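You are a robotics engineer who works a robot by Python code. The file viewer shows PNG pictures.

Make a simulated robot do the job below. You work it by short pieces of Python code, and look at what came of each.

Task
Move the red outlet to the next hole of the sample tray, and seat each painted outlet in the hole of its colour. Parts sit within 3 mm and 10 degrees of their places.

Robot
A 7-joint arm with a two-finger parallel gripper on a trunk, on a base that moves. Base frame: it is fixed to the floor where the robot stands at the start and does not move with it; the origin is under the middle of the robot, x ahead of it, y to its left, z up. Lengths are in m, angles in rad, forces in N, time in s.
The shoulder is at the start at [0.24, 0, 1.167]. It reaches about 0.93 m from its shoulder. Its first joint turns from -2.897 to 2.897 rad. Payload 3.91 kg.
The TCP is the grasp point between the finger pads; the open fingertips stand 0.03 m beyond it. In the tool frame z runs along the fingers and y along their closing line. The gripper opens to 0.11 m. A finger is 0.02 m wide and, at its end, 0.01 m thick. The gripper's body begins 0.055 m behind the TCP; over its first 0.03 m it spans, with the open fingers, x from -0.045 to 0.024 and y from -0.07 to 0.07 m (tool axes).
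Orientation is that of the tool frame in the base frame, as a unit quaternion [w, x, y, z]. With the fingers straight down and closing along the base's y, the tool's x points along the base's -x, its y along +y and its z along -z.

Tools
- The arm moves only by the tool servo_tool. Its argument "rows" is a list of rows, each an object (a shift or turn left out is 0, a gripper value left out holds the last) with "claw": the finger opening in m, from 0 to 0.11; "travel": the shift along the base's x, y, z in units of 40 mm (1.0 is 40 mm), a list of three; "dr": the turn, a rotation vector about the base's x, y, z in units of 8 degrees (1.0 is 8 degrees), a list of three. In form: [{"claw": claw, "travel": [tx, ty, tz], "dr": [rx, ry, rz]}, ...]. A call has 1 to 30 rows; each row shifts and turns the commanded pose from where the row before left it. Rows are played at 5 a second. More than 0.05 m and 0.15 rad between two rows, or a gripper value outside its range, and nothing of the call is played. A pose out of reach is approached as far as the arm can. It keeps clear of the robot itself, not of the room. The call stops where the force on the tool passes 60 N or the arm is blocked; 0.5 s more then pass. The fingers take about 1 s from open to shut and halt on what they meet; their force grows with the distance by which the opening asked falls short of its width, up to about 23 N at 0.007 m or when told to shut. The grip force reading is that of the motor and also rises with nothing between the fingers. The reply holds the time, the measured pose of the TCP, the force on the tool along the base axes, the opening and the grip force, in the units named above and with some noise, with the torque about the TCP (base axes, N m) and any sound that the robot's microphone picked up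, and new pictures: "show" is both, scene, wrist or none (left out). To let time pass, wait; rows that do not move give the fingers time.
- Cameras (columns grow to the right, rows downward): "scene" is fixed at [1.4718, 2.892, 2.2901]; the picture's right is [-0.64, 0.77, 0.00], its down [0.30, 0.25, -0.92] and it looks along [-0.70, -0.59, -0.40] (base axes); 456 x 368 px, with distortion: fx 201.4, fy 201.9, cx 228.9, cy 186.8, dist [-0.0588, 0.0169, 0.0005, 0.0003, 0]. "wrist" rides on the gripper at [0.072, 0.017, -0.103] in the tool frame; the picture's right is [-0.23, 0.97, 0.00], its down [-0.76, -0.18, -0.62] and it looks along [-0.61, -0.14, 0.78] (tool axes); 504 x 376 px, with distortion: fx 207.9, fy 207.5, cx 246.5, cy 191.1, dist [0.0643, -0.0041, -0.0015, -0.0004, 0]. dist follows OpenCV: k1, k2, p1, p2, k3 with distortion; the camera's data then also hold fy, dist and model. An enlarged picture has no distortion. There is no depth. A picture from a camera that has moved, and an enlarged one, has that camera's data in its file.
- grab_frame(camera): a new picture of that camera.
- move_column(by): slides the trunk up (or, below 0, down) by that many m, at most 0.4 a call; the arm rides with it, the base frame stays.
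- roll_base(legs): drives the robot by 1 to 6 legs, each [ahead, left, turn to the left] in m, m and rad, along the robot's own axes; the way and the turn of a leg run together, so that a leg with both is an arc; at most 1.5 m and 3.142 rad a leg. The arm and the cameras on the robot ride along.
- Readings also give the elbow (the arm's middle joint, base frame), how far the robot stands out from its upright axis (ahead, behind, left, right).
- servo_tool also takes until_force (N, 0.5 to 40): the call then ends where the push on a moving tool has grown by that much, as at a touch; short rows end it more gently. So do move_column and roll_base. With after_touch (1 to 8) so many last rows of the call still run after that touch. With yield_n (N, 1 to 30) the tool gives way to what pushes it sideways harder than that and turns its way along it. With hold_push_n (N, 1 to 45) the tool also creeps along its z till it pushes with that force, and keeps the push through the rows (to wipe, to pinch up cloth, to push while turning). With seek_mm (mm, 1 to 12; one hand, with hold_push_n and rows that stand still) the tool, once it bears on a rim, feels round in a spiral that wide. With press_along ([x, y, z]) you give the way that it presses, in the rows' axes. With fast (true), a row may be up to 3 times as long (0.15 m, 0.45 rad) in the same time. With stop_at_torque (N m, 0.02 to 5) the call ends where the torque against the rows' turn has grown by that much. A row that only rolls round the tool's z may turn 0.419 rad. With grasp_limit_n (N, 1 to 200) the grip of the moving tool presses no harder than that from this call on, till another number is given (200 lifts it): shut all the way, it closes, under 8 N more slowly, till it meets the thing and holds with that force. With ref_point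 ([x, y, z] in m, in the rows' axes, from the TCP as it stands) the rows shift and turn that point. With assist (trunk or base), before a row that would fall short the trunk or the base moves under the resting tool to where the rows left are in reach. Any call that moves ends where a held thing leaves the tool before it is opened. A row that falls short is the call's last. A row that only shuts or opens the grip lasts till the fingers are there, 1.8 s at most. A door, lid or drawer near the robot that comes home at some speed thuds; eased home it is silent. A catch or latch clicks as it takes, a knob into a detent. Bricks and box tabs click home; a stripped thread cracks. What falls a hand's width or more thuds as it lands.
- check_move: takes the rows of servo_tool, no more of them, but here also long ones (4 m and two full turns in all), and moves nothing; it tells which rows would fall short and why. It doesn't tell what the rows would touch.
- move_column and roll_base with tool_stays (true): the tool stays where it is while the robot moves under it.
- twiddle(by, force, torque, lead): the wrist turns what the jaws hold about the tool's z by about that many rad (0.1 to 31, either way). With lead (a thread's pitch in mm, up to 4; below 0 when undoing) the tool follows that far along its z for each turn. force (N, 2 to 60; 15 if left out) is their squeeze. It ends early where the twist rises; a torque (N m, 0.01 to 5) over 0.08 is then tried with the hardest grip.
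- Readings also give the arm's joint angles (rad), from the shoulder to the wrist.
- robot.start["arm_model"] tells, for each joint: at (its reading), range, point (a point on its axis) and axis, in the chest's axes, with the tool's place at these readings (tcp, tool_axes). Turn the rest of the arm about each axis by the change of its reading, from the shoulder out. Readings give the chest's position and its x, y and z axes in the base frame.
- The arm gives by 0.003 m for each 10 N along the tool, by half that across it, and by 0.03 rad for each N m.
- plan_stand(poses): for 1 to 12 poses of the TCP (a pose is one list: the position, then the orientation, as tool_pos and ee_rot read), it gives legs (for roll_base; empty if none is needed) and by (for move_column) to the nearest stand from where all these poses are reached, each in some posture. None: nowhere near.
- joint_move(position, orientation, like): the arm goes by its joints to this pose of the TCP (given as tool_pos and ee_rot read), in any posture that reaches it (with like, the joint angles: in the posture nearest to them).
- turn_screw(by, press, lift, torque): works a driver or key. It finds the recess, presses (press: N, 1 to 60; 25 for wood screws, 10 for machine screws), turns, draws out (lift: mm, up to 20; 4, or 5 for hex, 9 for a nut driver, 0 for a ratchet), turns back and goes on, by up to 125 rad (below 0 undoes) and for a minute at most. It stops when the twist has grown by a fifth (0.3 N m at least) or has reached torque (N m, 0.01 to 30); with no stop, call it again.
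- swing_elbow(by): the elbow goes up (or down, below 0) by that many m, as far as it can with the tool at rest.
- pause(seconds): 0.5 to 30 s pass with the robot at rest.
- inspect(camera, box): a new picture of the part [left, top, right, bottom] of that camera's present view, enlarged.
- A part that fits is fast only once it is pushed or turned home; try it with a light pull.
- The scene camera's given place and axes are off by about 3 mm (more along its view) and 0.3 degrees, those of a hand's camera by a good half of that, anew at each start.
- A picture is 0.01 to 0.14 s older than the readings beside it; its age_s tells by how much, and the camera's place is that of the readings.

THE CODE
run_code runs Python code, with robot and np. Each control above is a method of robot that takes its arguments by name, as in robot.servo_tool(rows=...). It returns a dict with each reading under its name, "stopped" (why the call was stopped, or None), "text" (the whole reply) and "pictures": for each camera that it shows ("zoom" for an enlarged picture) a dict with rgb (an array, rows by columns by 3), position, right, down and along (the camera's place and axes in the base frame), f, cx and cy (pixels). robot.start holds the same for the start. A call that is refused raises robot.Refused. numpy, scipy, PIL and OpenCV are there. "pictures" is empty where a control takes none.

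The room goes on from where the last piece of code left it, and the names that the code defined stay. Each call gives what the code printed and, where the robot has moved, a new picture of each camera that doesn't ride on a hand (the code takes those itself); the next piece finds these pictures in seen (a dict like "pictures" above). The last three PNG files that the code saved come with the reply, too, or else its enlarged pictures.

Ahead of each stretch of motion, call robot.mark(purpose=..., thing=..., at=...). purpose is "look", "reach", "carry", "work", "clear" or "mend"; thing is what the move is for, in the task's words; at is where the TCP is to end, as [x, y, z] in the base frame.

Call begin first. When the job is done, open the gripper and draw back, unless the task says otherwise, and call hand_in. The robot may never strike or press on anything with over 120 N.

Request:
begin()

```text
The code runs in /workdir/runs/start0.
t: 0.0
tool_pos: [0.3143, -0.4096, 1.1439]
ee_rot: [0.0, 0.0, 1.0, 0.0]
contact_force: [0.3, 0.1, 0.4]
torque: [-0.03, -0.01, 0.02]
gripper_width: 0.1099
gripper_force: 0.0
joint angles: [0.339, 1.861, 1.265, 1.979, 1.18, 1.723, 0.749]
elbow: [0.5535, -0.1459, 1.279]
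trunk travel left (down, up): [-0.682, 0.0]
robot x, y, heading: [-0.0042, -0.0012, -0.002]
stands out: [0.624, 0.34, 0.34, 0.48]
chest position: [0.1395, 0.0002, 1.1675]
chest axes: [[1.0, 0.0, 0.0], [0.0, 1.0, 0.0], [0.0, 0.0, 1.0]]
at 0 s; pictures: scene
```

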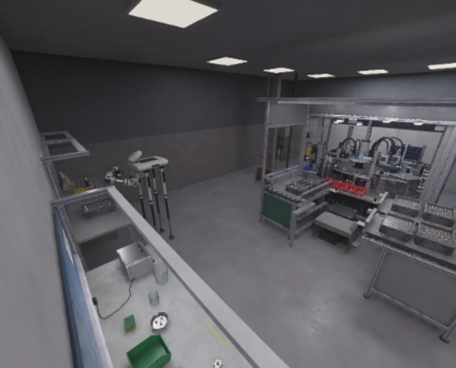

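```python
print(robot.start.keys())
for k,v in robot.start.items():
    if k not in('pictures','text'): print(k,v)
from PIL import Image
r=robot.grab_frame(camera='wrist')
p=r['pictures']['wrist']
print({k:v for k,v in p.items() if k!='rgb'})
Image.fromarray(p['rgb']).resize((1008,752),Image.LANCZOS).save('w0.png')
r=robot.inspect(camera='scene',box=[50,130,190,250])
z=r['pictures']['zoom']
print({k:v for k,v in z.items() if k!='rgb'}, z['rgb'].shape)
Image.fromarray(z['rgb']).save('z0.png')
```

```text
dict_keys(['stopped', 'text', 't', 'tool_pos', 'ee_rot', 'contact_force', 'torque', 'gripper_width', 'gripper_force', 'joint angles', 'elbow', 'trunk travel left (down, up)', 'robot x, y, heading', 'stands out', 'chest position', 'chest axes', 'pictures', 'arm_model'])
stopped None
t 0.0
tool_pos [0.3143, -0.4096, 1.1439]
ee_rot [0.0, 0.0, 1.0, 0.0]
contact_force [0.3, 0.1, 0.4]
torque [-0.03, -0.01, 0.02]
gripper_width 0.1099
gripper_force 0.0
joint angles [0.339, 1.861, 1.265, 1.979, 1.18, 1.723, 0.749]
elbow [0.5535, -0.1459, 1.279]
trunk travel left (down, up) [-0.682, 0.0]
robot x, y, heading [-0.0042, -0.0012, -0.002]
stands out [0.624, 0.34, 0.34, 0.48]
chest position [0.1395, 0.0002, 1.1675]
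chest axes [[1.0, 0.0, 0.0], [0.0, 1.0, 0.0], [0.0, 0.0, 1.0]]
arm_model {'at': [0.33824, 1.86052, 1.26467, 1.9792, 1.17967, 1.72281, 0.74875], 'range': [[-2.86234, 2.86234], [-1.15192, 2.16421], [-2.56563, 2.56563], [0.03491, 2.56563], [-2.86234, 2.86234], [-2.00713, 2.00713], [-3.00197, 3.00197]], 'point': [[0.1, 0.0, 0.1], [0.1, 0.0, 0.0], [0.1976, -0.0343, 0.0309], [0.4114, -0.1452, 0.1131], [0.3517, -0.2452, 0.1438], [0.1745, -0.41, 0.1809], [0.1745, -0.41, 0.1109]], 'axis': [[0.0, 0.0, -1.0], [-0.3318, -0.9433, 0.0], [0.904, -0.318, 0.2858], [0.157, -0.3747, -0.9138], [-0.7239, -0.673, 0.1515], [0.6809, -0.7324, 0.0], [-0.0001, -0.0001, -1.0]], 'slides': [False, False, False, False, False, False, False], 'tcp': [0.1745, -0.41, -0.0241], 'tool_axes': [[-1.0, -0.0001, 0.0001], [-0.0001, 1.0, -0.0001], [-0.0001, -0.0001, -1.0]]}
{'position': array([ 0.2407, -0.3936,  1.2478]), 'right': array([ 2.275e-01,  9.738e-01, -9.000e-04]), 'down': array([ 0.7604, -0.177 ,  0.625 ]), 'along': array([ 0.6084, -0.1428, -0.7807]), 'f': 207.9, 'cx': 246.5, 'cy': 191.1, 'fy': 207.5, 'dist': array([ 0.0643, -0.0041, -0.0015, -0.0004,  0.    ]), 'model': 'radial', 'age_s': 0.032}
{'position': array([1.4718, 2.892 , 2.2901]), 'right': array([-0.6409,  0.7676,  0.    ]), 'down': array([ 0.305 ,  0.2546, -0.9177]), 'along': array([-0.7045, -0.5881, -0.3973]), 'f': 600.8, 'cx': 564.5, 'cy': 176.6, 'age_s': 0.049} (373, 456, 3)
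at 0 s; pictures: w0.png, z0.png
```

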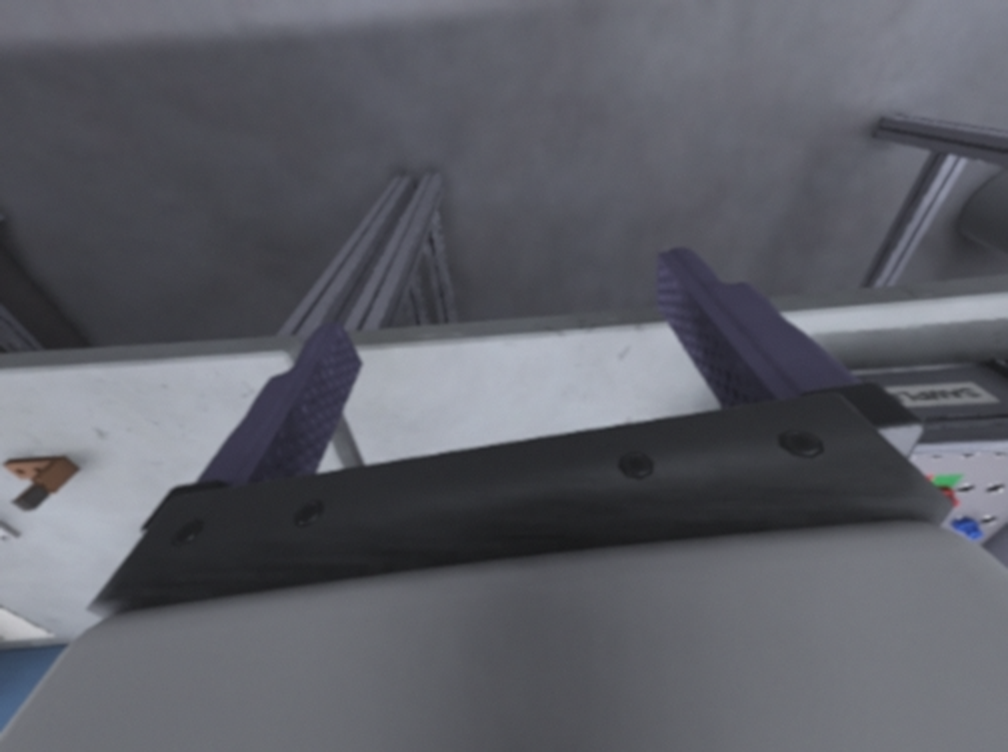

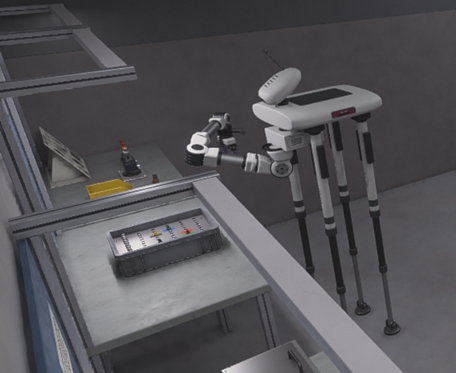

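```python
r=robot.inspect(camera='scene',box=[80,190,122,222])
z1=r['pictures']['zoom']
print({k:v for k,v in z1.items() if k!='rgb'}, z1['rgb'].shape)
Image.fromarray(z1['rgb']).resize((z1['rgb'].shape[1]*2,z1['rgb'].shape[0]*2),Image.LANCZOS).save('z1.png')
r=robot.inspect(camera='wrist',box=[400,160,504,290])
z2=r['pictures']['zoom']
print({k:v for k,v in z2.items() if k!='rgb'}, z2['rgb'].shape)
Image.fromarray(z2['rgb']).resize((z2['rgb'].shape[1]*2,z2['rgb'].shape[0]*2),Image.LANCZOS).save('z2.png')
```

```text
{'position': array([1.4718, 2.892 , 2.2901]), 'right': array([-0.6409,  0.7676,  0.    ]), 'down': array([ 0.305 ,  0.2546, -0.9177]), 'along': array([-0.7045, -0.5881, -0.3973]), 'f': 2045.7, 'cx': 1559.5, 'cy': -13.7, 'age_s': 0.049} (373, 456, 3)
{'position': array([ 0.2407, -0.3936,  1.2478]), 'right': array([ 2.275e-01,  9.738e-01, -9.000e-04]), 'down': array([ 0.7604, -0.177 ,  0.625 ]), 'along': array([ 0.6084, -0.1428, -0.7807]), 'f': 624.3, 'cx': -231.7, 'cy': 90.0, 'age_s': 0.032} (376, 504, 3)
at 0 s; pictures: z1.png, z2.png
```

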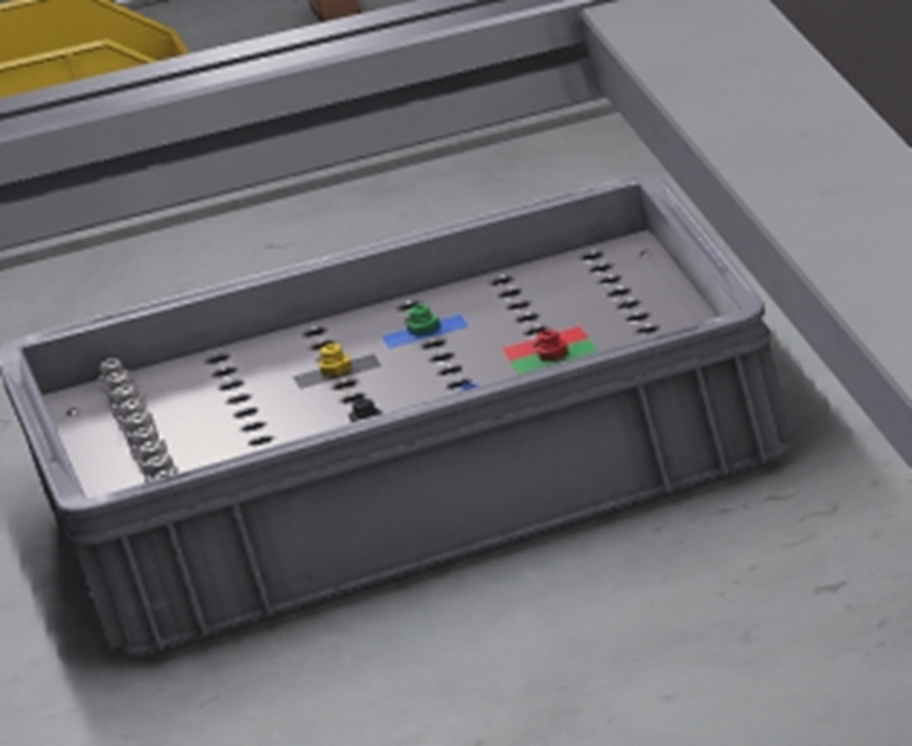

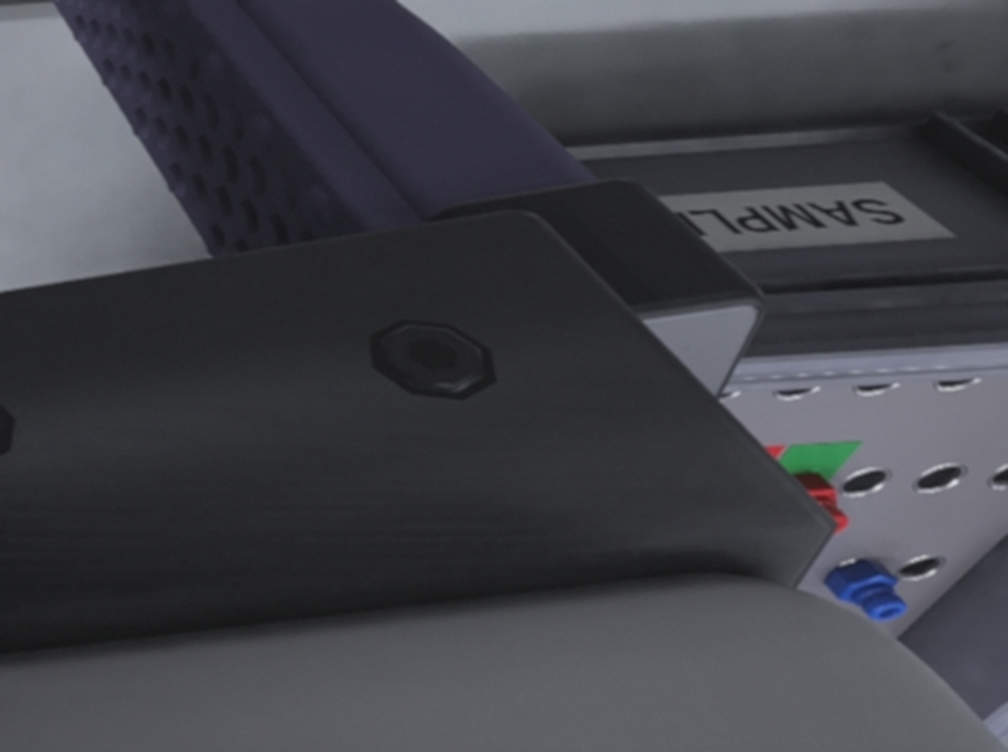

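```python
import cv2
from scipy.spatial.transform import Rotation as R
def ray(p,u,v):
    if 'dist' in p and p.get('dist') is not None:
        K=np.array([[p['f'],0,p['cx']],[0,p.get('fy',p['f']),p['cy']],[0,0,1]])
        x,y=cv2.undistortPoints(np.array([[[u,v]]],float),K,np.array(p['dist']))[0,0]
    else:
        x=(u-p['cx'])/p['f']; y=(v-p['cy'])/p['f']
    d=np.array(p['along'])+x*np.array(p['right'])+y*np.array(p['down'])
    return np.array(p['position']),d/np.linalg.norm(d)
def onz(p,u,v,z):
    o,d=ray(p,u,v); return o+d*(z-o[2])/d[2]
def tri(rs):
    A=np.zeros((3,3));b=np.zeros(3)
    for o,d in rs:
        M=np.eye(3)-np.outer(d,d);A+=M;b+=M@o
    X=np.linalg.solve(A,b)
    return X,[np.linalg.norm(np.cross(X-o,d)) for o,d in rs]
def proj(p,X):
    X=np.atleast_2d(X)-np.array(p['position'])
    c=np.stack([X@p['right'],X@p['down'],X@p['along']],1)
    x=c[:,0]/c[:,2];y=c[:,1]/c[:,2]
    if p.get('dist') is not None:
        k1,k2,p1,p2,k3=p['dist'];r2=x*x+y*y;s=1+k1*r2+k2*r2*r2+k3*r2**3
        x,y=x*s+2*p1*x*y+p2*(r2+2*x*x),y*s+p1*(r2+2*y*y)+2*p2*x*y
    return np.stack([p['f']*x+p['cx'],p.get('fy',p['f'])*y+p['cy']],1)
print(tri([ray(z1,275,172.5),ray(z2,407,250)]))
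print(tri([ray(z1,234,193),ray(z2,443,303)]))
X,_=tri([ray(z1,275,172.5),ray(z2,407,250)])
zz=X[2]-0.005
for n,(u,v) in dict(red=(550,352),green=(421,328),yel=(332,368),blk=(363,415),c1=(645,232),s1=(645,253),s2=(72,411),h1=(592,257),h2=(648,329),h3=(218,358),h4=(260,440)).items():
    print(n,onz(z1,u/2,v/2,zz).round(3))
for zz in (0.85,0.88,0.9,0.92,0.95):
  print(zz,[onz(z1,u/2,v/2,zz).round(3) for u,v in [(645,178),(765,305),(65,520),(5,345)]])
```

```text
(array([ 0.71399684, -0.0185412 ,  0.95798505]), [np.float64(0.006000280212523566), np.float64(0.006000280212523687)])
(array([0.77673984, 0.02128065, 0.96802117]), [np.float64(0.00652404001703191), np.float64(0.006524040017031979)])
red [ 0.713 -0.009  0.953]
green [ 0.756 -0.113  0.953]
yel [ 0.816 -0.097  0.953]
blk [ 0.826 -0.01   0.953]
c1 [ 0.598 -0.15   0.953]
s1 [ 0.612 -0.115  0.953]
s2 [ 0.947 -0.163  0.953]
h1 [ 0.638 -0.137  0.953]
h2 [0.657 0.008 0.953]
h3 [ 0.86  -0.172  0.953]
h4 [ 0.881 -0.025  0.953]
0.85 [array([ 0.492, -0.484,  0.85 ]), array([ 0.523, -0.188,  0.85 ]), array([ 0.959, -0.229,  0.85 ]), array([ 0.906, -0.55 ,  0.85 ])]
0.88 [array([ 0.512, -0.414,  0.88 ]), array([ 0.542, -0.123,  0.88 ]), array([ 0.969, -0.164,  0.88 ]), array([ 0.918, -0.478,  0.88 ])]
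0.9 [array([ 0.526, -0.367,  0.9  ]), array([ 0.556, -0.081,  0.9  ]), array([ 0.977, -0.12 ,  0.9  ]), array([ 0.926, -0.43 ,  0.9  ])]
0.92 [array([ 0.54, -0.32,  0.92]), array([ 0.569, -0.038,  0.92 ]), array([ 0.984, -0.077,  0.92 ]), array([ 0.933, -0.382,  0.92 ])]
0.95 [array([ 0.56, -0.25,  0.95]), array([0.589, 0.026, 0.95 ]), array([ 0.994, -0.012,  0.95 ]), array([ 0.945, -0.311,  0.95 ])]
at 0 s; pictures: none, as the robot has not moved
```

```python
def q2R(q): return R.from_quat([q[1],q[2],q[3],q[0]])
def R2q(r):
    q=r.as_quat(); return [q[3],q[0],q[1],q[2]]
R0=q2R([0,0,1,0])
def Rdown(yaw_deg): return R.from_euler('z',yaw_deg,degrees=True)*R0
cur={'p':np.array([0.3143,-0.4096,1.1439]),'R':R0,'g':0.11}
def mkrows(ps,Rs,gs,p0=None,Rs0=None):
    p=cur['p'] if p0 is None else p0; Rr=cur['R'] if Rs0 is None else Rs0
    rows=[]
    for P,Q,g in zip(ps,Rs,gs):
        row={'travel':[float(a) for a in (P-p)/0.04],'dr':[float(a) for a in (Q*Rr.inv()).as_rotvec()/np.radians(8)]}
        if g is not None: row['claw']=float(g)
        rows.append(row); p=P;Rr=Q
    return rows
def ease(n):
    t=np.arange(1,n+1)/n
    return 0.5*(t*t*(3-2*t))+0.5*(t-np.sin(2*np.pi*t)/(2*np.pi))*0+0.5*(t*t*(3-2*t))
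def line(P,Q,n,g=None):
    s=ease(n); rv=(Q*cur['R'].inv()).as_rotvec()
    ps=[cur['p']+(np.array(P)-cur['p'])*a for a in s]
    Rs=[R.from_rotvec(rv*a)*cur['R'] for a in s]
    gs=[None if g is None else cur['g']+(g-cur['g'])*a for a in s]
    return ps,Rs,gs
T=np.array([0.73,-0.13,1.14])
ps,Rs,gs=line(T,Rdown(81),17)
rows=mkrows(ps,Rs,gs)
print(max(np.linalg.norm(r['travel'])*0.04 for r in rows),max(np.linalg.norm(r['dr'])*np.radians(8) for r in rows))
print(robot.check_move(rows=rows)['text'])
ps2,Rs2,gs2=line(T,Rdown(-99),20)
print(robot.check_move(rows=mkrows(ps2,Rs2,gs2))['text'])
ext=[{'travel':[0,2.5,-4]},{'travel':[2.5,0,0]},{'travel':[0,-3,0]},{'travel':[-3,0,0]},{'travel':[0,0,2]}]
print(robot.check_move(rows=rows+ext)['text'])
```

```text
0.04415461898831031 0.12459583320821736
every row is in reach
would fall short: row 15, 16, 17, 18, 19, 20 (row 15: joint 6, 7 at its end (1 is at the shoulder); short by 0.031 m and 0.105 rad; another posture of the arm reaches the last pose; with assist the robot looks for a place from which the rows are in reach)
every row is in reach
at 0 s; pictures: scene
```

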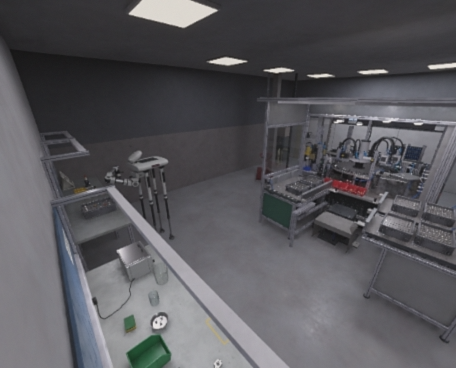

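```python
def play(ps,Rs,gs,**kw):
    rows=mkrows(ps,Rs,gs)
    r=robot.servo_tool(rows=rows,**kw)
    if r['stopped'] is None:
        cur['p']=np.array(ps[-1]);cur['R']=Rs[-1]
    else:
        cur['p']=np.array(r['tool_pos']);cur['R']=q2R(r['ee_rot'])
    if gs[-1] is not None: cur['g']=gs[-1]
    print(r['text'])
    print('cmd',cur['p'].round(4),'err mm',((np.array(r['tool_pos'])-cur['p'])*1e3).round(1),'rot err deg',np.degrees((q2R(r['ee_rot'])*cur['R'].inv()).as_rotvec()).round(2))
    return r
def save(p,name,s=2):
    im=Image.fromarray(p['rgb']); im.resize((im.width*s,im.height*s),Image.LANCZOS).save(name)
robot.mark(purpose='reach',thing='red outlet',at=[float(a) for a in T])
r=play(ps,Rs,gs,show='wrist')
wA=r['pictures']['wrist']; rA=r
save(wA,'wA.png')
```

```text
t: 3.9
tool_pos: [0.7315, -0.1302, 1.1392]
ee_rot: [-0.001, -0.652, 0.758, 0.0]
contact_force: [-0.2, 0.3, 0.0]
torque: [0.04, 0.0, 0.01]
gripper_width: 0.1099
gripper_force: 0.1
joint angles: [-0.604, 1.819, 1.335, 1.655, 1.297, 1.777, 0.614]
elbow: [0.5451, 0.1644, 1.2621]
joints allow a turn about the tool's z of: [2.443, -3.665]
trunk travel left (down, up): [-0.682, 0.0]
robot x, y, heading: [-0.0042, -0.0012, -0.002]
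stands out: [0.803, 0.34, 0.34, 0.34]
chest position: [0.1396, -0.0002, 1.1658]
chest axes: [[1.0, 0.0, 0.0], [0.0, 1.0, 0.0], [0.0, 0.0, 1.0]]
cmd [ 0.73 -0.13  1.14] err mm [ 1.5 -0.2 -0.8] rot err deg [-0.07  0.09  0.4 ]
at 4 s; pictures: scene, wA.png
```

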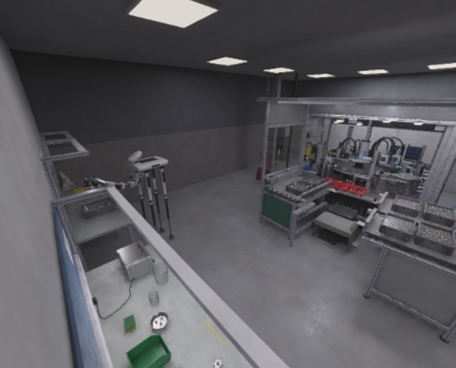

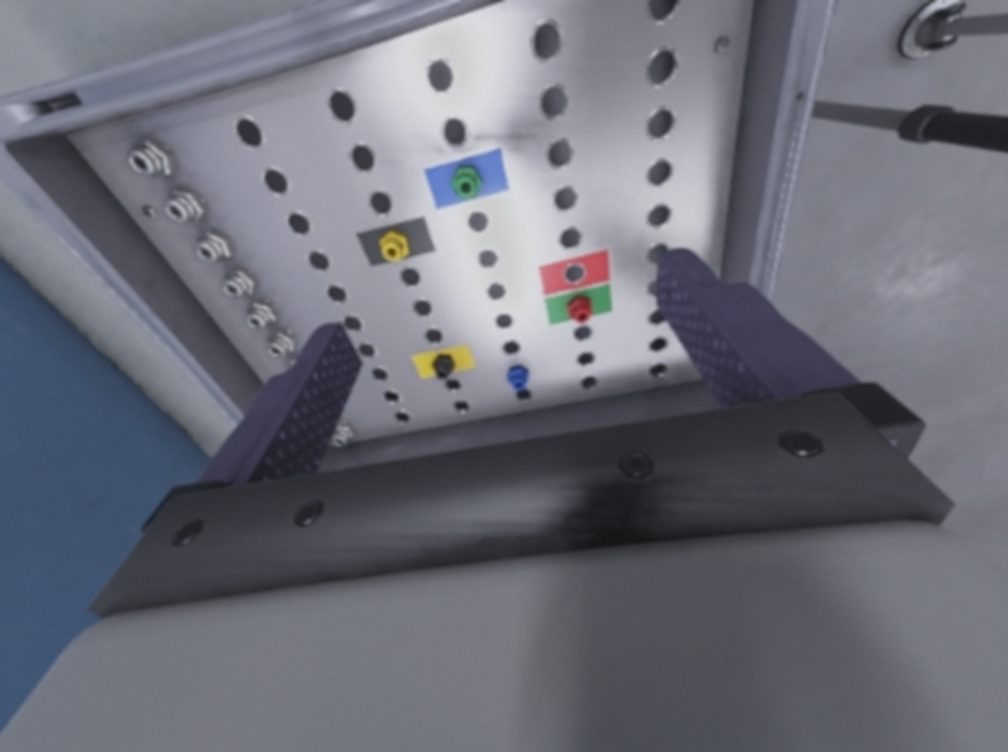

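```python
def zoom(box,name=None,cam='wrist',s=2):
    r=robot.inspect(camera=cam,box=[int(b) for b in box]); z=r['pictures']['zoom']
    if name: save(z,name,s)
    return z
zA1=zoom([240,115,324,205],'a1.png')
zA2=zoom([170,65,270,145],'a2.png')
zA3=zoom([190,150,274,213],'a3.png')
for z in (zA1,zA2,zA3): print({k:v for k,v in z.items() if k!='rgb'})
```

```text
{'position': array([ 0.7038, -0.1992,  1.2433]), 'right': array([-9.279e-01,  3.729e-01,  6.000e-04]), 'down': array([0.2926, 0.7271, 0.6211]), 'along': array([ 0.2312,  0.5765, -0.7837]), 'f': 874.7, 'cx': 103.8, 'cy': 317.6, 'age_s': 0.046}
{'position': array([ 0.7038, -0.1992,  1.2433]), 'right': array([-9.279e-01,  3.729e-01,  6.000e-04]), 'down': array([0.2926, 0.7271, 0.6211]), 'along': array([ 0.2312,  0.5765, -0.7837]), 'f': 1008.5, 'cx': 378.5, 'cy': 597.4, 'age_s': 0.046}
{'position': array([ 0.7038, -0.1992,  1.2433]), 'right': array([-9.279e-01,  3.729e-01,  6.000e-04]), 'down': array([0.2926, 0.7271, 0.6211]), 'along': array([ 0.2312,  0.5765, -0.7837]), 'f': 1243.2, 'cx': 337.9, 'cy': 245.1, 'age_s': 0.046}
at 4 s; pictures: a1.png, a2.png, a3.png
```

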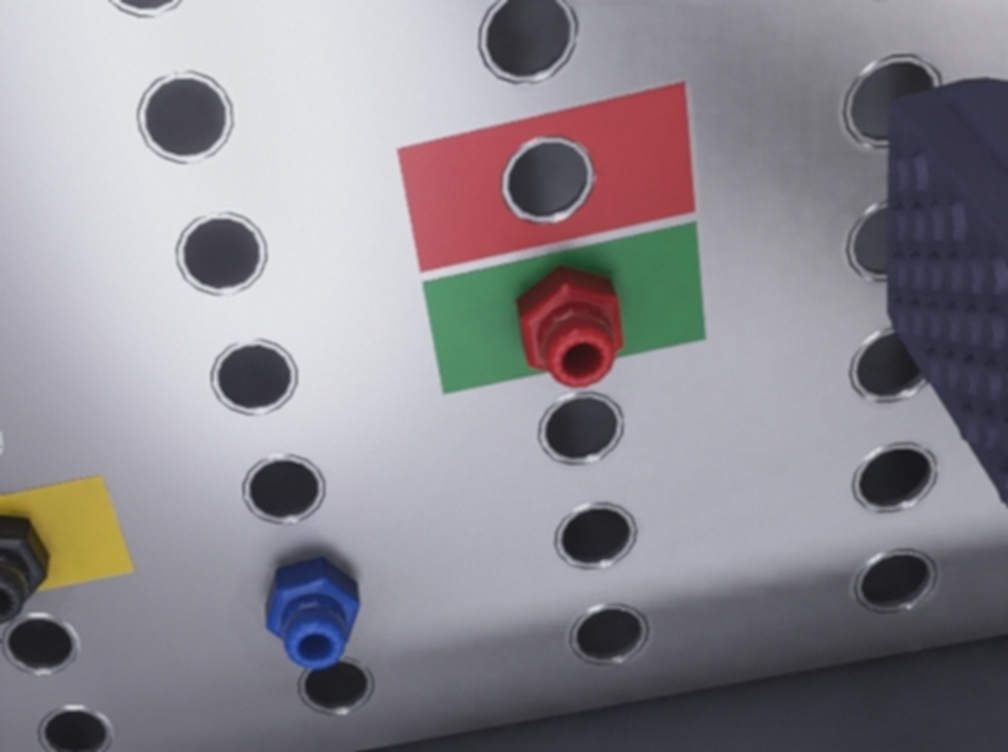

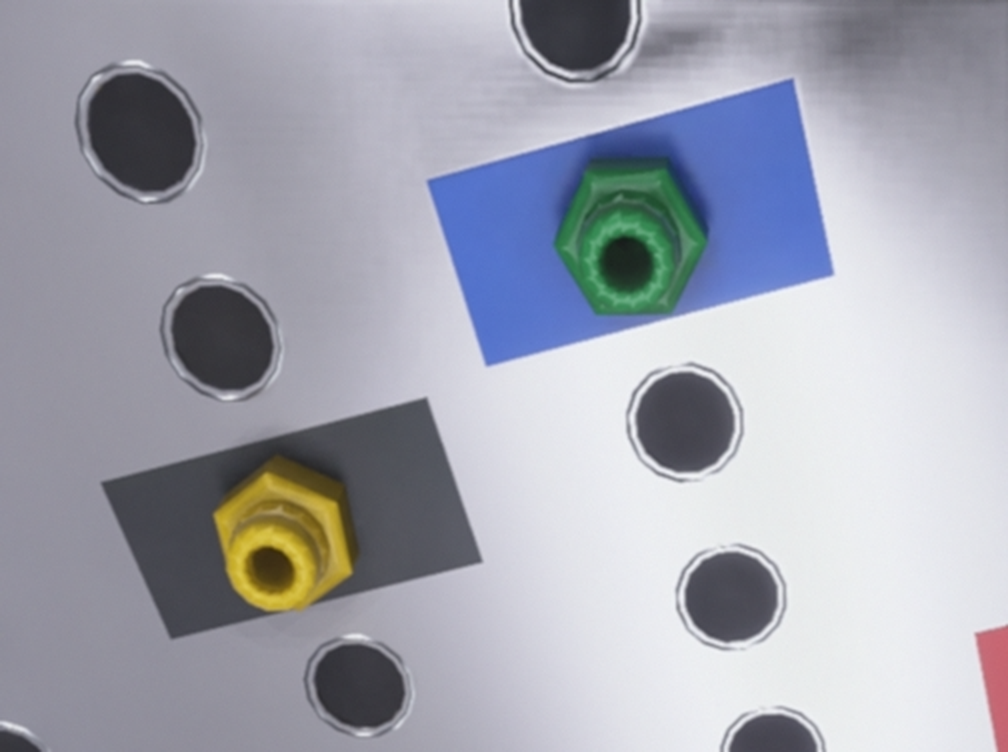

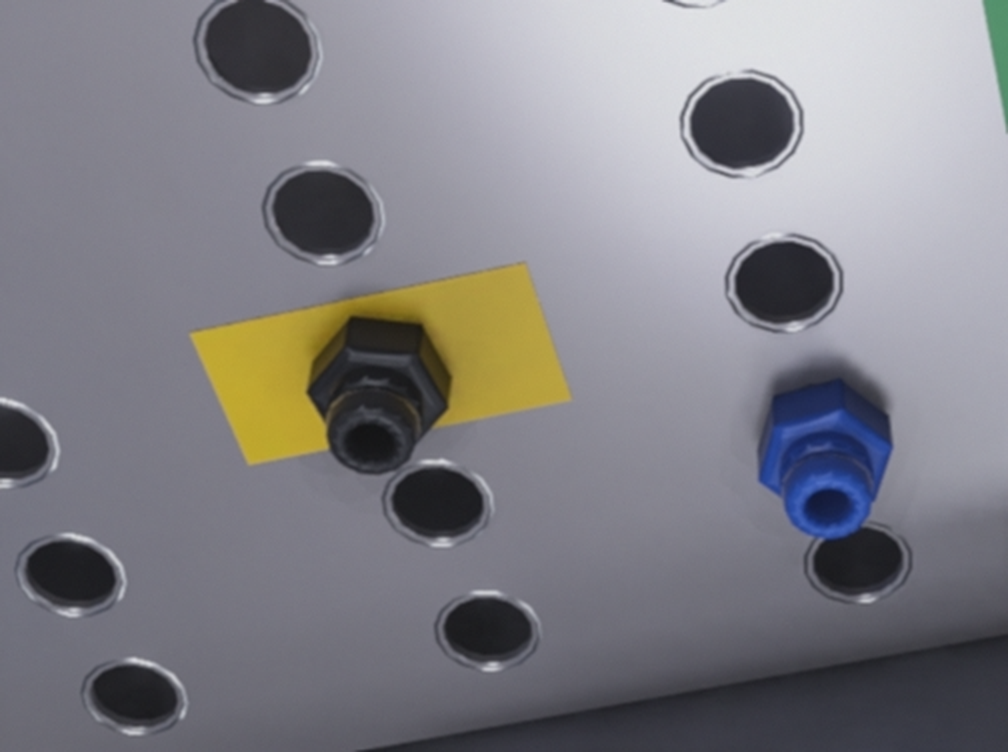

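```python
obs=[(zA1,{(1,4):(528,35),(1,5):(548,180),(1,7):(581,427),(1,8):(596,536),(1,9):(609,633),(2,4):(185,116),(2,5):(221,253),(2,6):(254,376),(2,7):(284,488),(0,8):(895,477),(0,9):(895,580),(3,8):(41,644)}),
     (zA2,{(3,1):(141,132),(3,2):(222,337),(3,4):(359,685),(2,3):(685,422),(2,4):(731,596)}),
     (zA3,{(3,6):(323,212),(3,8):(438,502),(3,9):(488,630),(2,6):(742,123),(2,7):(784,282),(4,8):(71,574),(4,9):(134,695)}),
     (z2,{(1,7):(865,482),(1,8):(939,477),(2,9):(921,568)}),
     (z1,{(0,0):(592,257),(0,5):(648,329),(4,0):(218,358),(4,5):(260,440),(1,0):(501,280),(3,0):(315,331)})]
from scipy.optimize import least_squares
def grid(g,i,j):
    x0,y0,z0,th,a,b=g[:6]
    return np.array([x0+(i-2)*a*np.cos(th)-(j-5)*b*np.sin(th),y0+(i-2)*a*np.sin(th)+(j-5)*b*np.cos(th),z0])
def res(g,obs):
    out=[]
    for p,d in obs:
        for (i,j),(u,v) in d.items():
            X=grid(g,i,j); e=proj(p,X)[0]-(np.array([u,v])/2-0.25)
            out+=list(e/p['f']*np.linalg.norm(X-p['position'])*1e3)
    return np.array(out)
for sel in (obs[:4],obs[:3]+obs[4:],obs):
    s=least_squares(res,[0.76,-0.04,0.95,-0.15,0.055,0.028],args=(sel,))
    print(s.x.round(4),np.degrees(s.x[3])); print(s.fun.round(1))
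G=s.x
```

```text
[ 0.7519 -0.072   0.9657 -0.1397  0.0564  0.0252] -8.004700958343214
[ 0.4 -0.1  0.3 -0.   0.4  0.5  0.3  0.4  0.3  0.8  0.4  0.1  0.4  0.2
  0.3  0.4  0.3  0.6  0.4  0.5  0.5  0.7  0.   0.6 -0.1 -0.5 -0.  -0.2
  0.1  0.3  0.3 -0.1  0.3  0.2  0.2  0.4  0.1  0.7  0.2  0.7  0.3  0.2
  0.3  0.4 -0.   0.7  0.1  1.  -1.4  0.1 -1.1  0.7 -2.2 -0.6]
[ 0.7574 -0.0589  0.9359 -0.1331  0.0595  0.0277] -7.627996905739373
[-3.4  0.1 -3.3 -0.1 -2.8  0.  -2.8 -0.4 -2.5 -0.1 -0.3  0.1 -0.1 -0.2
 -0.  -0.2  0.1 -0.2 -6.  -0.  -5.7 -0.   2.7 -0.6  2.3  0.   2.4 -0.
  2.5 -0.1 -0.5  0.1 -0.3  0.1  2.7 -0.4  2.9 -0.5  3.1 -0.7 -0.1 -0.4
  0.1 -0.4  5.6 -0.7  5.9 -0.6  6.7 -3.7  2.7 -7.4 -6.4  2.4 -7.2 -3.6
  4.4 -1.2 -2.9  1.4]
[ 0.7577 -0.0612  0.9465 -0.1436  0.0581  0.0263] -8.22550756085853
[ -3.7   4.3  -3.9   3.5  -4.2   2.6  -4.5   1.9  -4.6   1.8  -1.    3.6
  -1.2   2.9  -1.5   2.4  -1.8   1.9  -7.2   2.7  -7.2   2.3  -0.2   0.9
   2.7   5.3   2.1   4.4   1.3   2.9  -0.7   4.3  -1.    3.6   0.6   1.7
  -0.1   0.9  -0.3   0.5  -1.6   2.2  -1.8   1.8   1.8   0.4   1.6   0.2
  -5.5 -21.3  -5.1 -21.2  -6.1 -22.8   2.6 -11.8  -5.1 -17.6  -4.1  -9.1
  -8.5 -17.5   1.8 -10.   -2.4  -9.2]
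at 4 s; pictures: none, as the robot has not moved
```

```python
s=least_squares(res,G,args=(obs[:4],));G=s.x
def axis_z(p,u,v,C):
    o,d=ray(p,u/2-0.25,v/2-0.25)
    t=((C[:2]-o[:2])@d[:2])/(d[:2]@d[:2]); X=o+t*d
    return (X-C)*1e3
print('red top',axis_z(zA1,581,358,grid(G,1,6)))
print('blue top',axis_z(zA1,316,646,grid(G,2,8)),axis_z(zA3,827,502,grid(G,2,8)),axis_z(z2,887,610,grid(G,2,8)))
print('black top',axis_z(zA3,371,438,grid(G,3,7)))
print('yellow top',axis_z(zA2,271,570,grid(G,3,3)))
print('green top',axis_z(zA2,625,263,grid(G,2,2)))
zA4=zoom([50,55,150,165],'a4.png')
zA5=zoom([130,140,230,250],'a5.png')
zA6=zoom([310,110,410,215],'a6.png')
```

```text
red top [3.50473561e-01 8.45273359e-03 1.65002946e+01]
blue top [ 0.13944693 -0.04057704 16.59783074] [ 0.44795117 -0.13108991 15.83929313] [-0.24169856  0.3176432  17.31340097]
black top [ 0.24420501 -0.16062291 16.0907194 ]
yellow top [-0.05248677  0.07321944 17.95301101]
green top [ 0.25587818 -0.18594476 19.38343186]
at 4 s; pictures: a4.png, a5.png, a6.png
```

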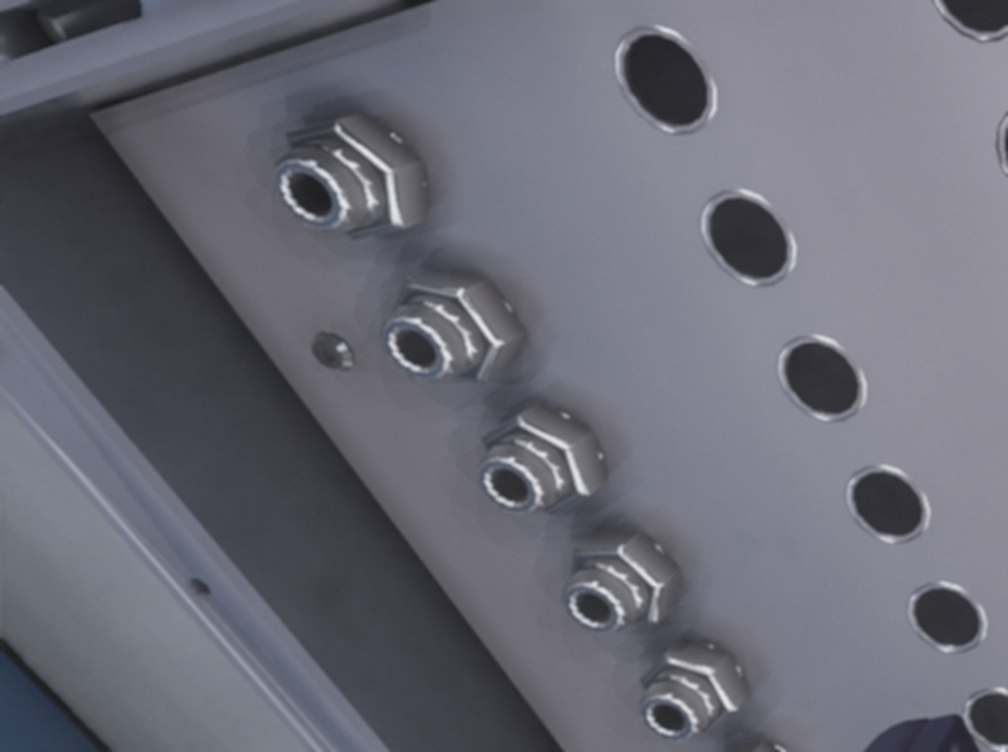

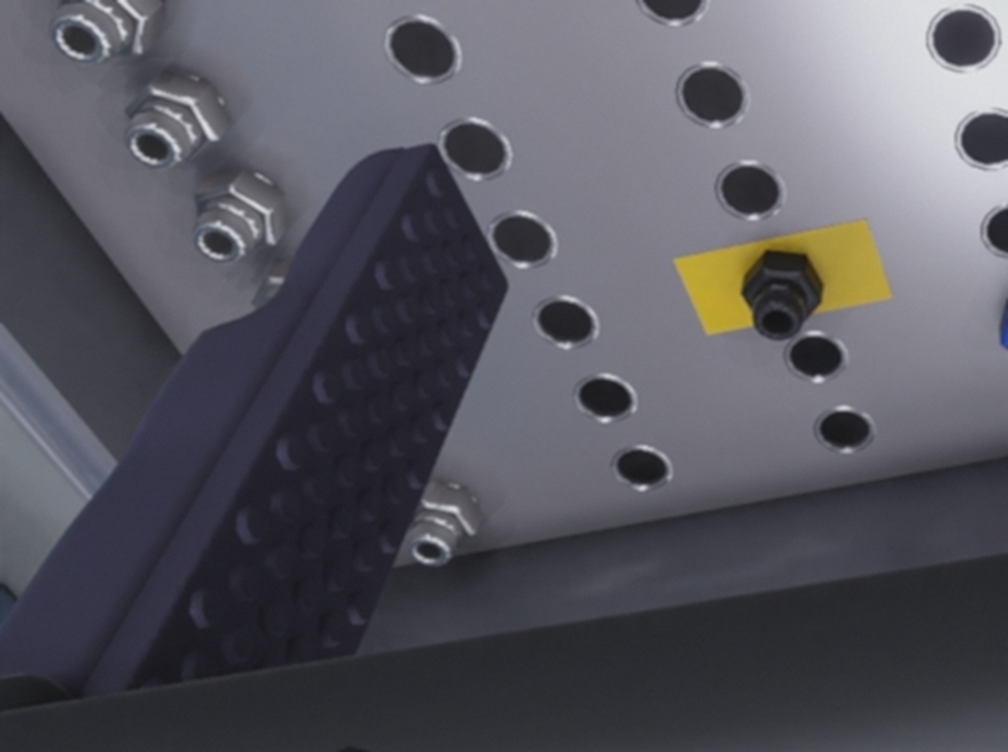

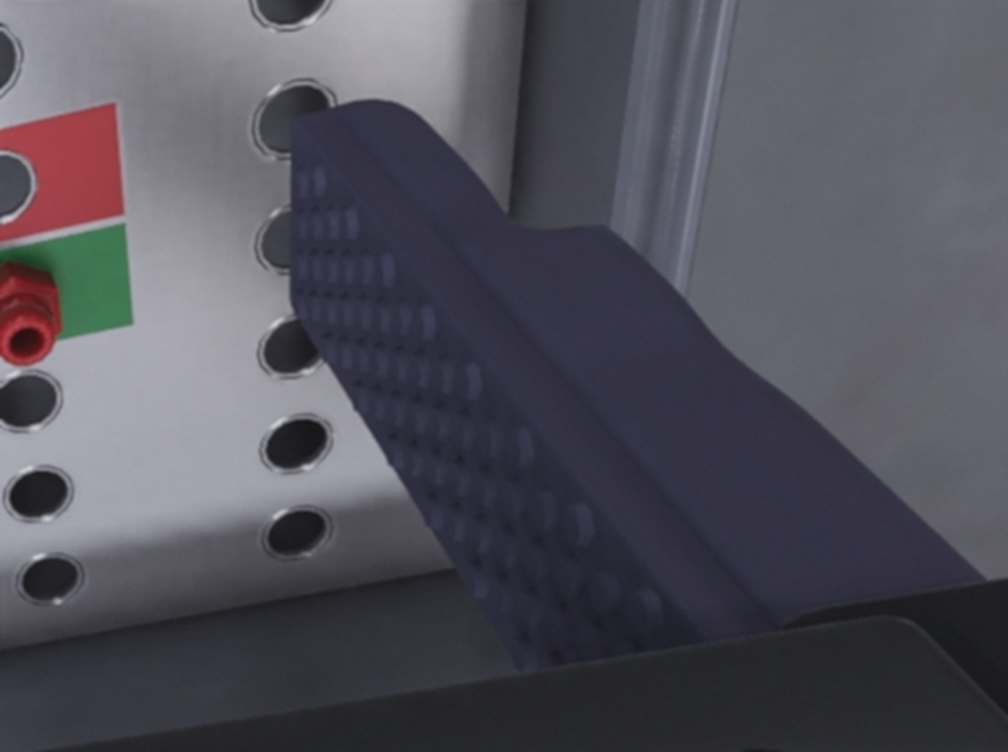

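```python
def rect(p,C,half=0.02,px=400,yaw=0.0):
    a=np.linspace(-half,half,px)
    XX,YY=np.meshgrid(a,-a)
    c,s_=np.cos(yaw),np.sin(yaw)
    P=np.stack([C[0]+c*XX.ravel()-s_*YY.ravel(),C[1]+s_*XX.ravel()+c*YY.ravel(),np.full(XX.size,C[2])],1)
    uv=proj(p,P).astype(np.float32)
    return cv2.remap(p['rgb'],uv[:,0].reshape(px,px),uv[:,1].reshape(px,px),cv2.INTER_CUBIC)
ims=[]
for p,(i,j) in [(zA1,(1,6)),(zA2,(2,2)),(zA3,(2,8)),(zA3,(3,7)),(zA2,(3,3))]:
    im=rect(p,grid(G,i,j)+[0,0,0.006],0.015,330,G[3])
    im=(255*(im/255.)**0.6).astype(np.uint8).copy()
    cv2.drawMarker(im,(165,165),(255,255,255),cv2.MARKER_CROSS,14,1)
    ims.append(im)
ims.append(np.zeros_like(ims[0]))
Image.fromarray(np.vstack([np.hstack(ims[:3]),np.hstack(ims[3:])])).save('hex.png')
Rt=q2R(rA['ee_rot']);Pt=np.array(rA['tool_pos'])
for p,uv,y in [(zA5,(435,143),-0.055),(zA5,(508,285),-0.055),(zA6,(292,118),0.055),(zA6,(291,303),0.055)]:
    o,d=ray(p,uv[0]/2-.25,uv[1]/2-.25); o=Rt.inv().apply(o-Pt); d=Rt.inv().apply(d)
    print(((o+d*(y-o[1])/d[1])*1e3).round(1),((o+d*(0.03-o[2])/d[2])*1e3).round(1))
```

```text
[  9.3 -55.   30. ] [  9.3 -55.   30. ]
[ -9.7 -55.   29.5] [-10.  -55.3  30. ]
[12.5 55.  22.6] [ 8.9 57.2 30. ]
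[-5.8 55.  22.5] [-10.4  57.2  30. ]
at 4 s; pictures: hex.png
```

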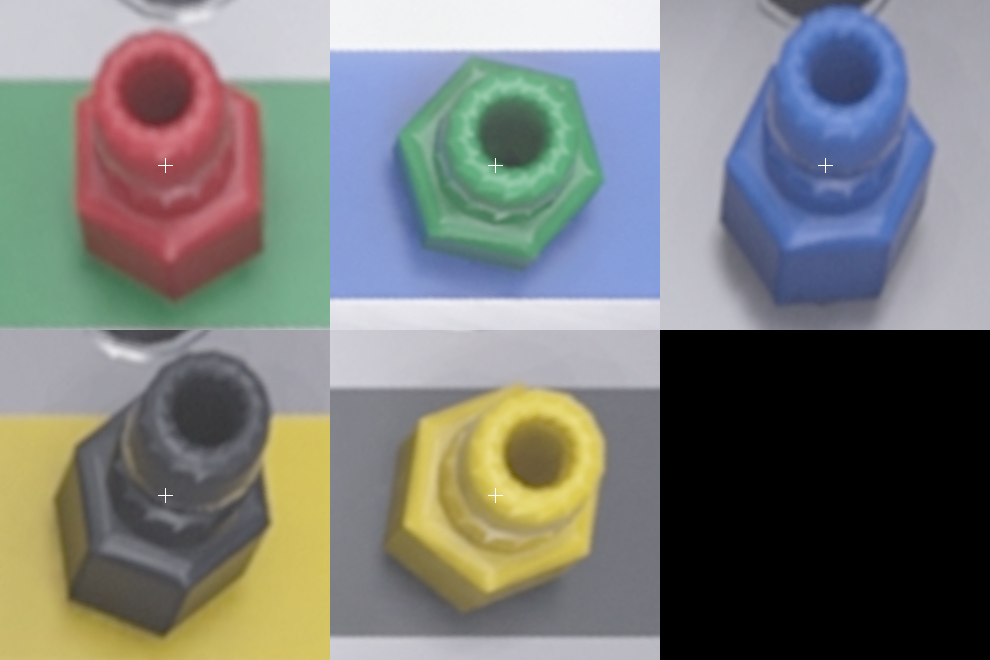

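```python
def tyaw(off=0): return 90+np.degrees(G[3])+off
C=grid(G,1,6); print(C)
T=np.array([C[0],C[1],1.035])
robot.mark(purpose='reach',thing='red outlet',at=[float(C[0]),float(C[1]),0.998])
ps,Rs,gs=line(T,Rdown(tyaw(1)),8,g=0.034)
r=play(ps,Rs,gs,show='wrist')
wB=r['pictures']['wrist']; rB=r
save(wB,'wB.png')
zB1=zoom([190,90,310,200],'b1.png')
```

```text
[ 0.69959005 -0.03918415  0.96565178]
t: 5.9
tool_pos: [0.6994, -0.038, 1.0348]
ee_rot: [0.001, -0.664, 0.748, -0.002]
contact_force: [-0.5, -1.0, -0.6]
torque: [0.02, 0.02, -0.01]
gripper_width: 0.034
gripper_force: 0.1
joint angles: [-0.89, 1.67, 1.443, 1.936, 1.436, 1.651, 0.635]
elbow: [0.4932, 0.2566, 1.2045]
joints allow a turn about the tool's z of: [2.269, -3.665]
trunk travel left (down, up): [-0.682, 0.0]
robot x, y, heading: [-0.0042, -0.0012, -0.002]
stands out: [0.758, 0.34, 0.34, 0.34]
chest position: [0.1396, -0.0002, 1.1658]
chest axes: [[1.0, 0.0, 0.0], [0.0, 1.0, 0.0], [0.0, 0.0, 1.0]]
cmd [ 0.6996 -0.0392  1.035 ] err mm [-0.2  1.2 -0.2] rot err deg [-0.1  -0.24  0.2 ]
at 6 s; pictures: scene, wB.png, b1.png
```

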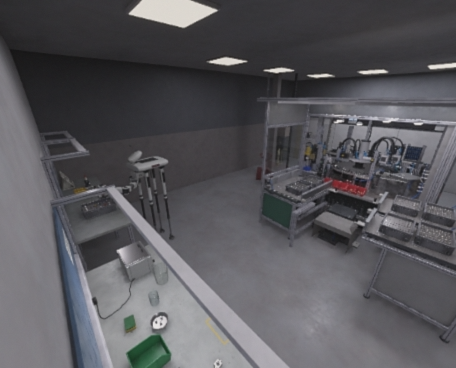

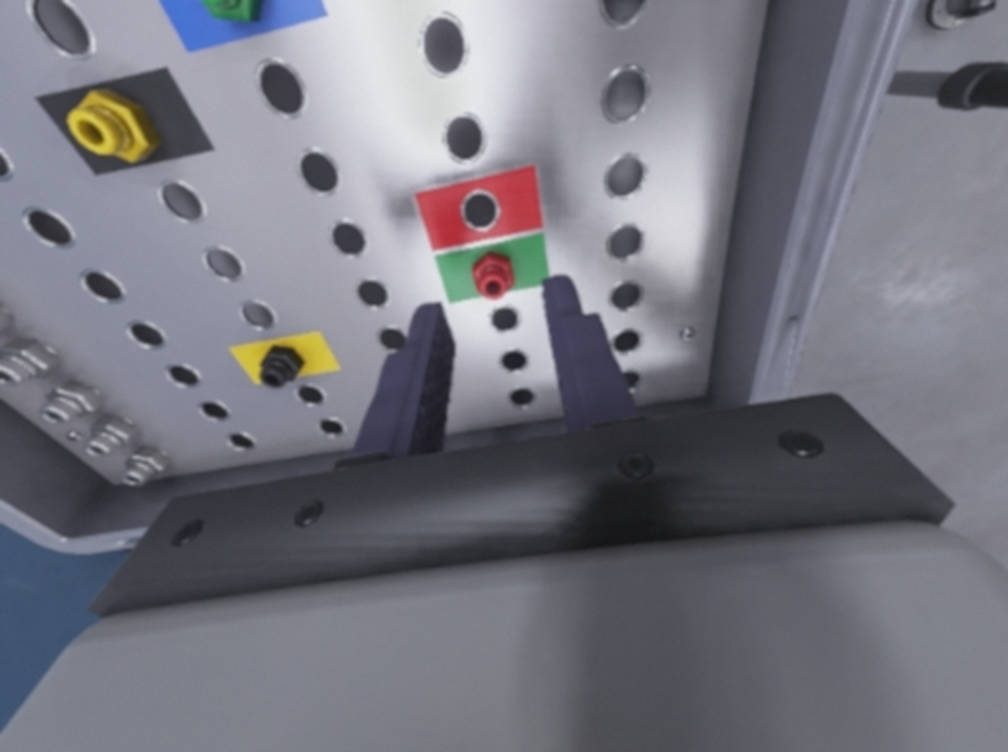

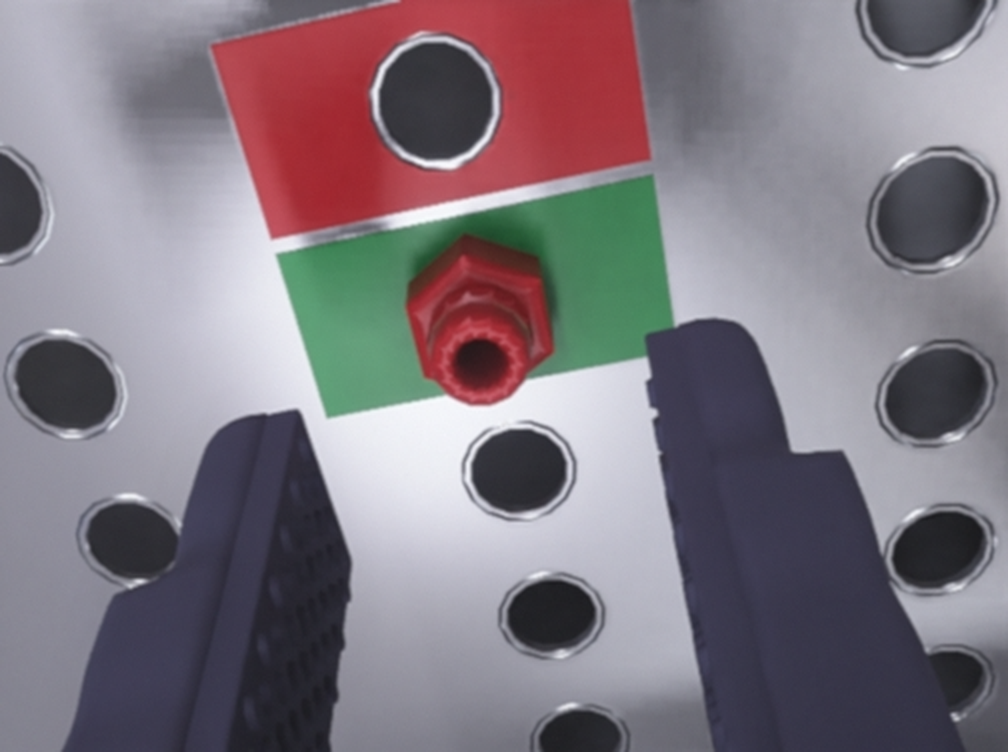

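```python
from scipy.ndimage import map_coordinates, gaussian_filter
from scipy.optimize import minimize
def find_hole(p,C,search=0.004):
    half=0.014;px=281
    uv=proj(p,np.array([C+[a,b,0] for a in(-.009,.009) for b in (-.009,.009)]))
    H,W=p['rgb'].shape[:2]
    if (uv<0).any() or (uv[:,0]>W).any() or (uv[:,1]>H).any(): return None
    g=rect(p,C,half,px).astype(float).mean(2)
    g=gaussian_filter(g,1.0)
    th=np.linspace(0,2*np.pi,72,endpoint=False); rr=np.arange(55,86,1.0)
    def prof(c,rr):
        X=140+c[0]+np.outer(rr,np.cos(th));Y=140-c[1]-np.outer(rr,np.sin(th))
        return map_coordinates(g,[Y,X],order=1,mode='nearest')
    def sc(c,rr):
        d=np.diff(prof(c,rr),axis=0); d=np.tanh(d/4)
        return -(d.mean(1)**2).sum()
    n=int(search*1e4)
    best=min(((sc((a,b),rr),a,b) for a in range(-n,n+1,3) for b in range(-n,n+1,3)))
    o=minimize(sc,best[1:],args=(rr,),method='Nelder-Mead',options=dict(xatol=0.05,fatol=1e-3,initial_simplex=np.array(best[1:])+np.array([[0,0],[2,0],[0,2]])))
    X=C+np.array([o.x[0],o.x[1],0])*1e-4
    return proj(p,X)[0],-o.fun,o.x/10,prof(o.x,np.arange(50,90,2.)).mean(1)
occupied={(1,6),(2,2),(2,8),(3,7),(3,3)}
def holes(p,g,verbose=False,minsc=5,search=0.004):
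    out={}
    for i in range(5):
        for j in range(10):
            if (i,j) in occupied: continue
            f=find_hole(p,grid(g,i,j),search)
            if f is None: continue
            if verbose: print((i,j),f[0].round(1),round(f[1],1),f[2].round(2))
            if f[1]>minsc: out[(i,j)]=f[0]
    return out
zB2=zoom([100,20,260,140]); zB3=zoom([200,0,350,112]); zB4=zoom([10,80,190,215])
for z in (zB1,zB2,zB3,zB4,zA1):
    print('--');holes(z,G,True)
print(find_hole(zB1,grid(G,1,5))[3].round())
```

```text
--
(1, 7) [259.  235.5] 18.0 [0.41 0.27]
(1, 8) [275.4 308. ] 14.4 [0.36 0.06]
(2, 7) [ 65.5 270.3] 6.8 [ 0.15 -0.03]
--
(1, 4) [414.1 147.5] 16.6 [0.56 0.78]
(1, 5) [439.4 259.7] 13.4 [0.51 0.59]
(2, 3) [131.   79.8] 9.7 [0.48 0.99]
(2, 4) [184.3 203.8] 9.2 [0.43 0.78]
(2, 5) [228.4 306.1] 9.0 [0.35 0.54]
--
(0, 4) [375.9 152. ] 6.6 [0.62 0.77]
(0, 5) [378.6 282.2] 11.2 [0.57 0.59]
(1, 4) [108.5 217.6] 16.3 [0.52 0.78]
--
(2, 5) [441.7 108. ] 8.9 [0.32 0.59]
(3, 4) [221.9  63.2] 8.1 [-0.23  0.93]
(3, 5) [273.7 145. ] 8.3 [-0.32  0.59]
(3, 6) [317.6 214.3] 8.2 [-0.4   0.28]
(3, 8) [388.2 325.8] 11.2 [-0.56 -0.24]
(4, 5) [118.8 179.5] 8.7 [-0.88  0.74]
(4, 6) [172.6 243.8] 9.2 [-0.95  0.42]
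(4, 7) [219.  299.4] 9.6 [-1.05  0.13]
(4, 8) [259.3 347.7] 10.2 [-1.09 -0.21]
--
(0, 5) [445.9  50.5] 5.8 [ 0.49 -0.16]
(0, 6) [446.5 119.4] 2.2 [ 0.37 -0.3 ]
(0, 7) [446.6 181.9] 4.7 [ 0.41 -0.41]
(0, 8) [446.9 238.5] 12.8 [ 0.36 -0.55]
(0, 9) [447.2 290.1] 8.7 [ 0.32 -0.75]
(1, 5) [273.3  89.6] 13.9 [ 0.4  -0.17]
(1, 7) [290.1 214. ] 14.2 [ 0.35 -0.46]
(1, 8) [297.3 267.7] 14.4 [ 0.31 -0.63]
(1, 9) [304.  316.8] 10.4 [ 0.25 -0.85]
(2, 4) [92.2 58.5] 17.2 [ 0.36 -0.03]
(2, 5) [110.3 126.6] 17.7 [ 0.31 -0.19]
(2, 6) [126.6 188.3] 17.8 [ 0.26 -0.36]
(2, 7) [141.5 244.3] 16.0 [ 0.23 -0.53]
(2, 9) [167.5 342.4] 9.2 [ 0.11 -0.86]
Traceback (most recent call last):
  File "code11", line 37, in <module>
    print(find_hole(zB1,grid(G,1,5))[3].round())
          ~~~~~~~~~~~~~~~~~~~~~~~~~~^^^
TypeError: 'NoneType' object is not subscriptable
at 6 s; pictures: 021_zoom.png, 022_zoom.png, 023_zoom.png
```

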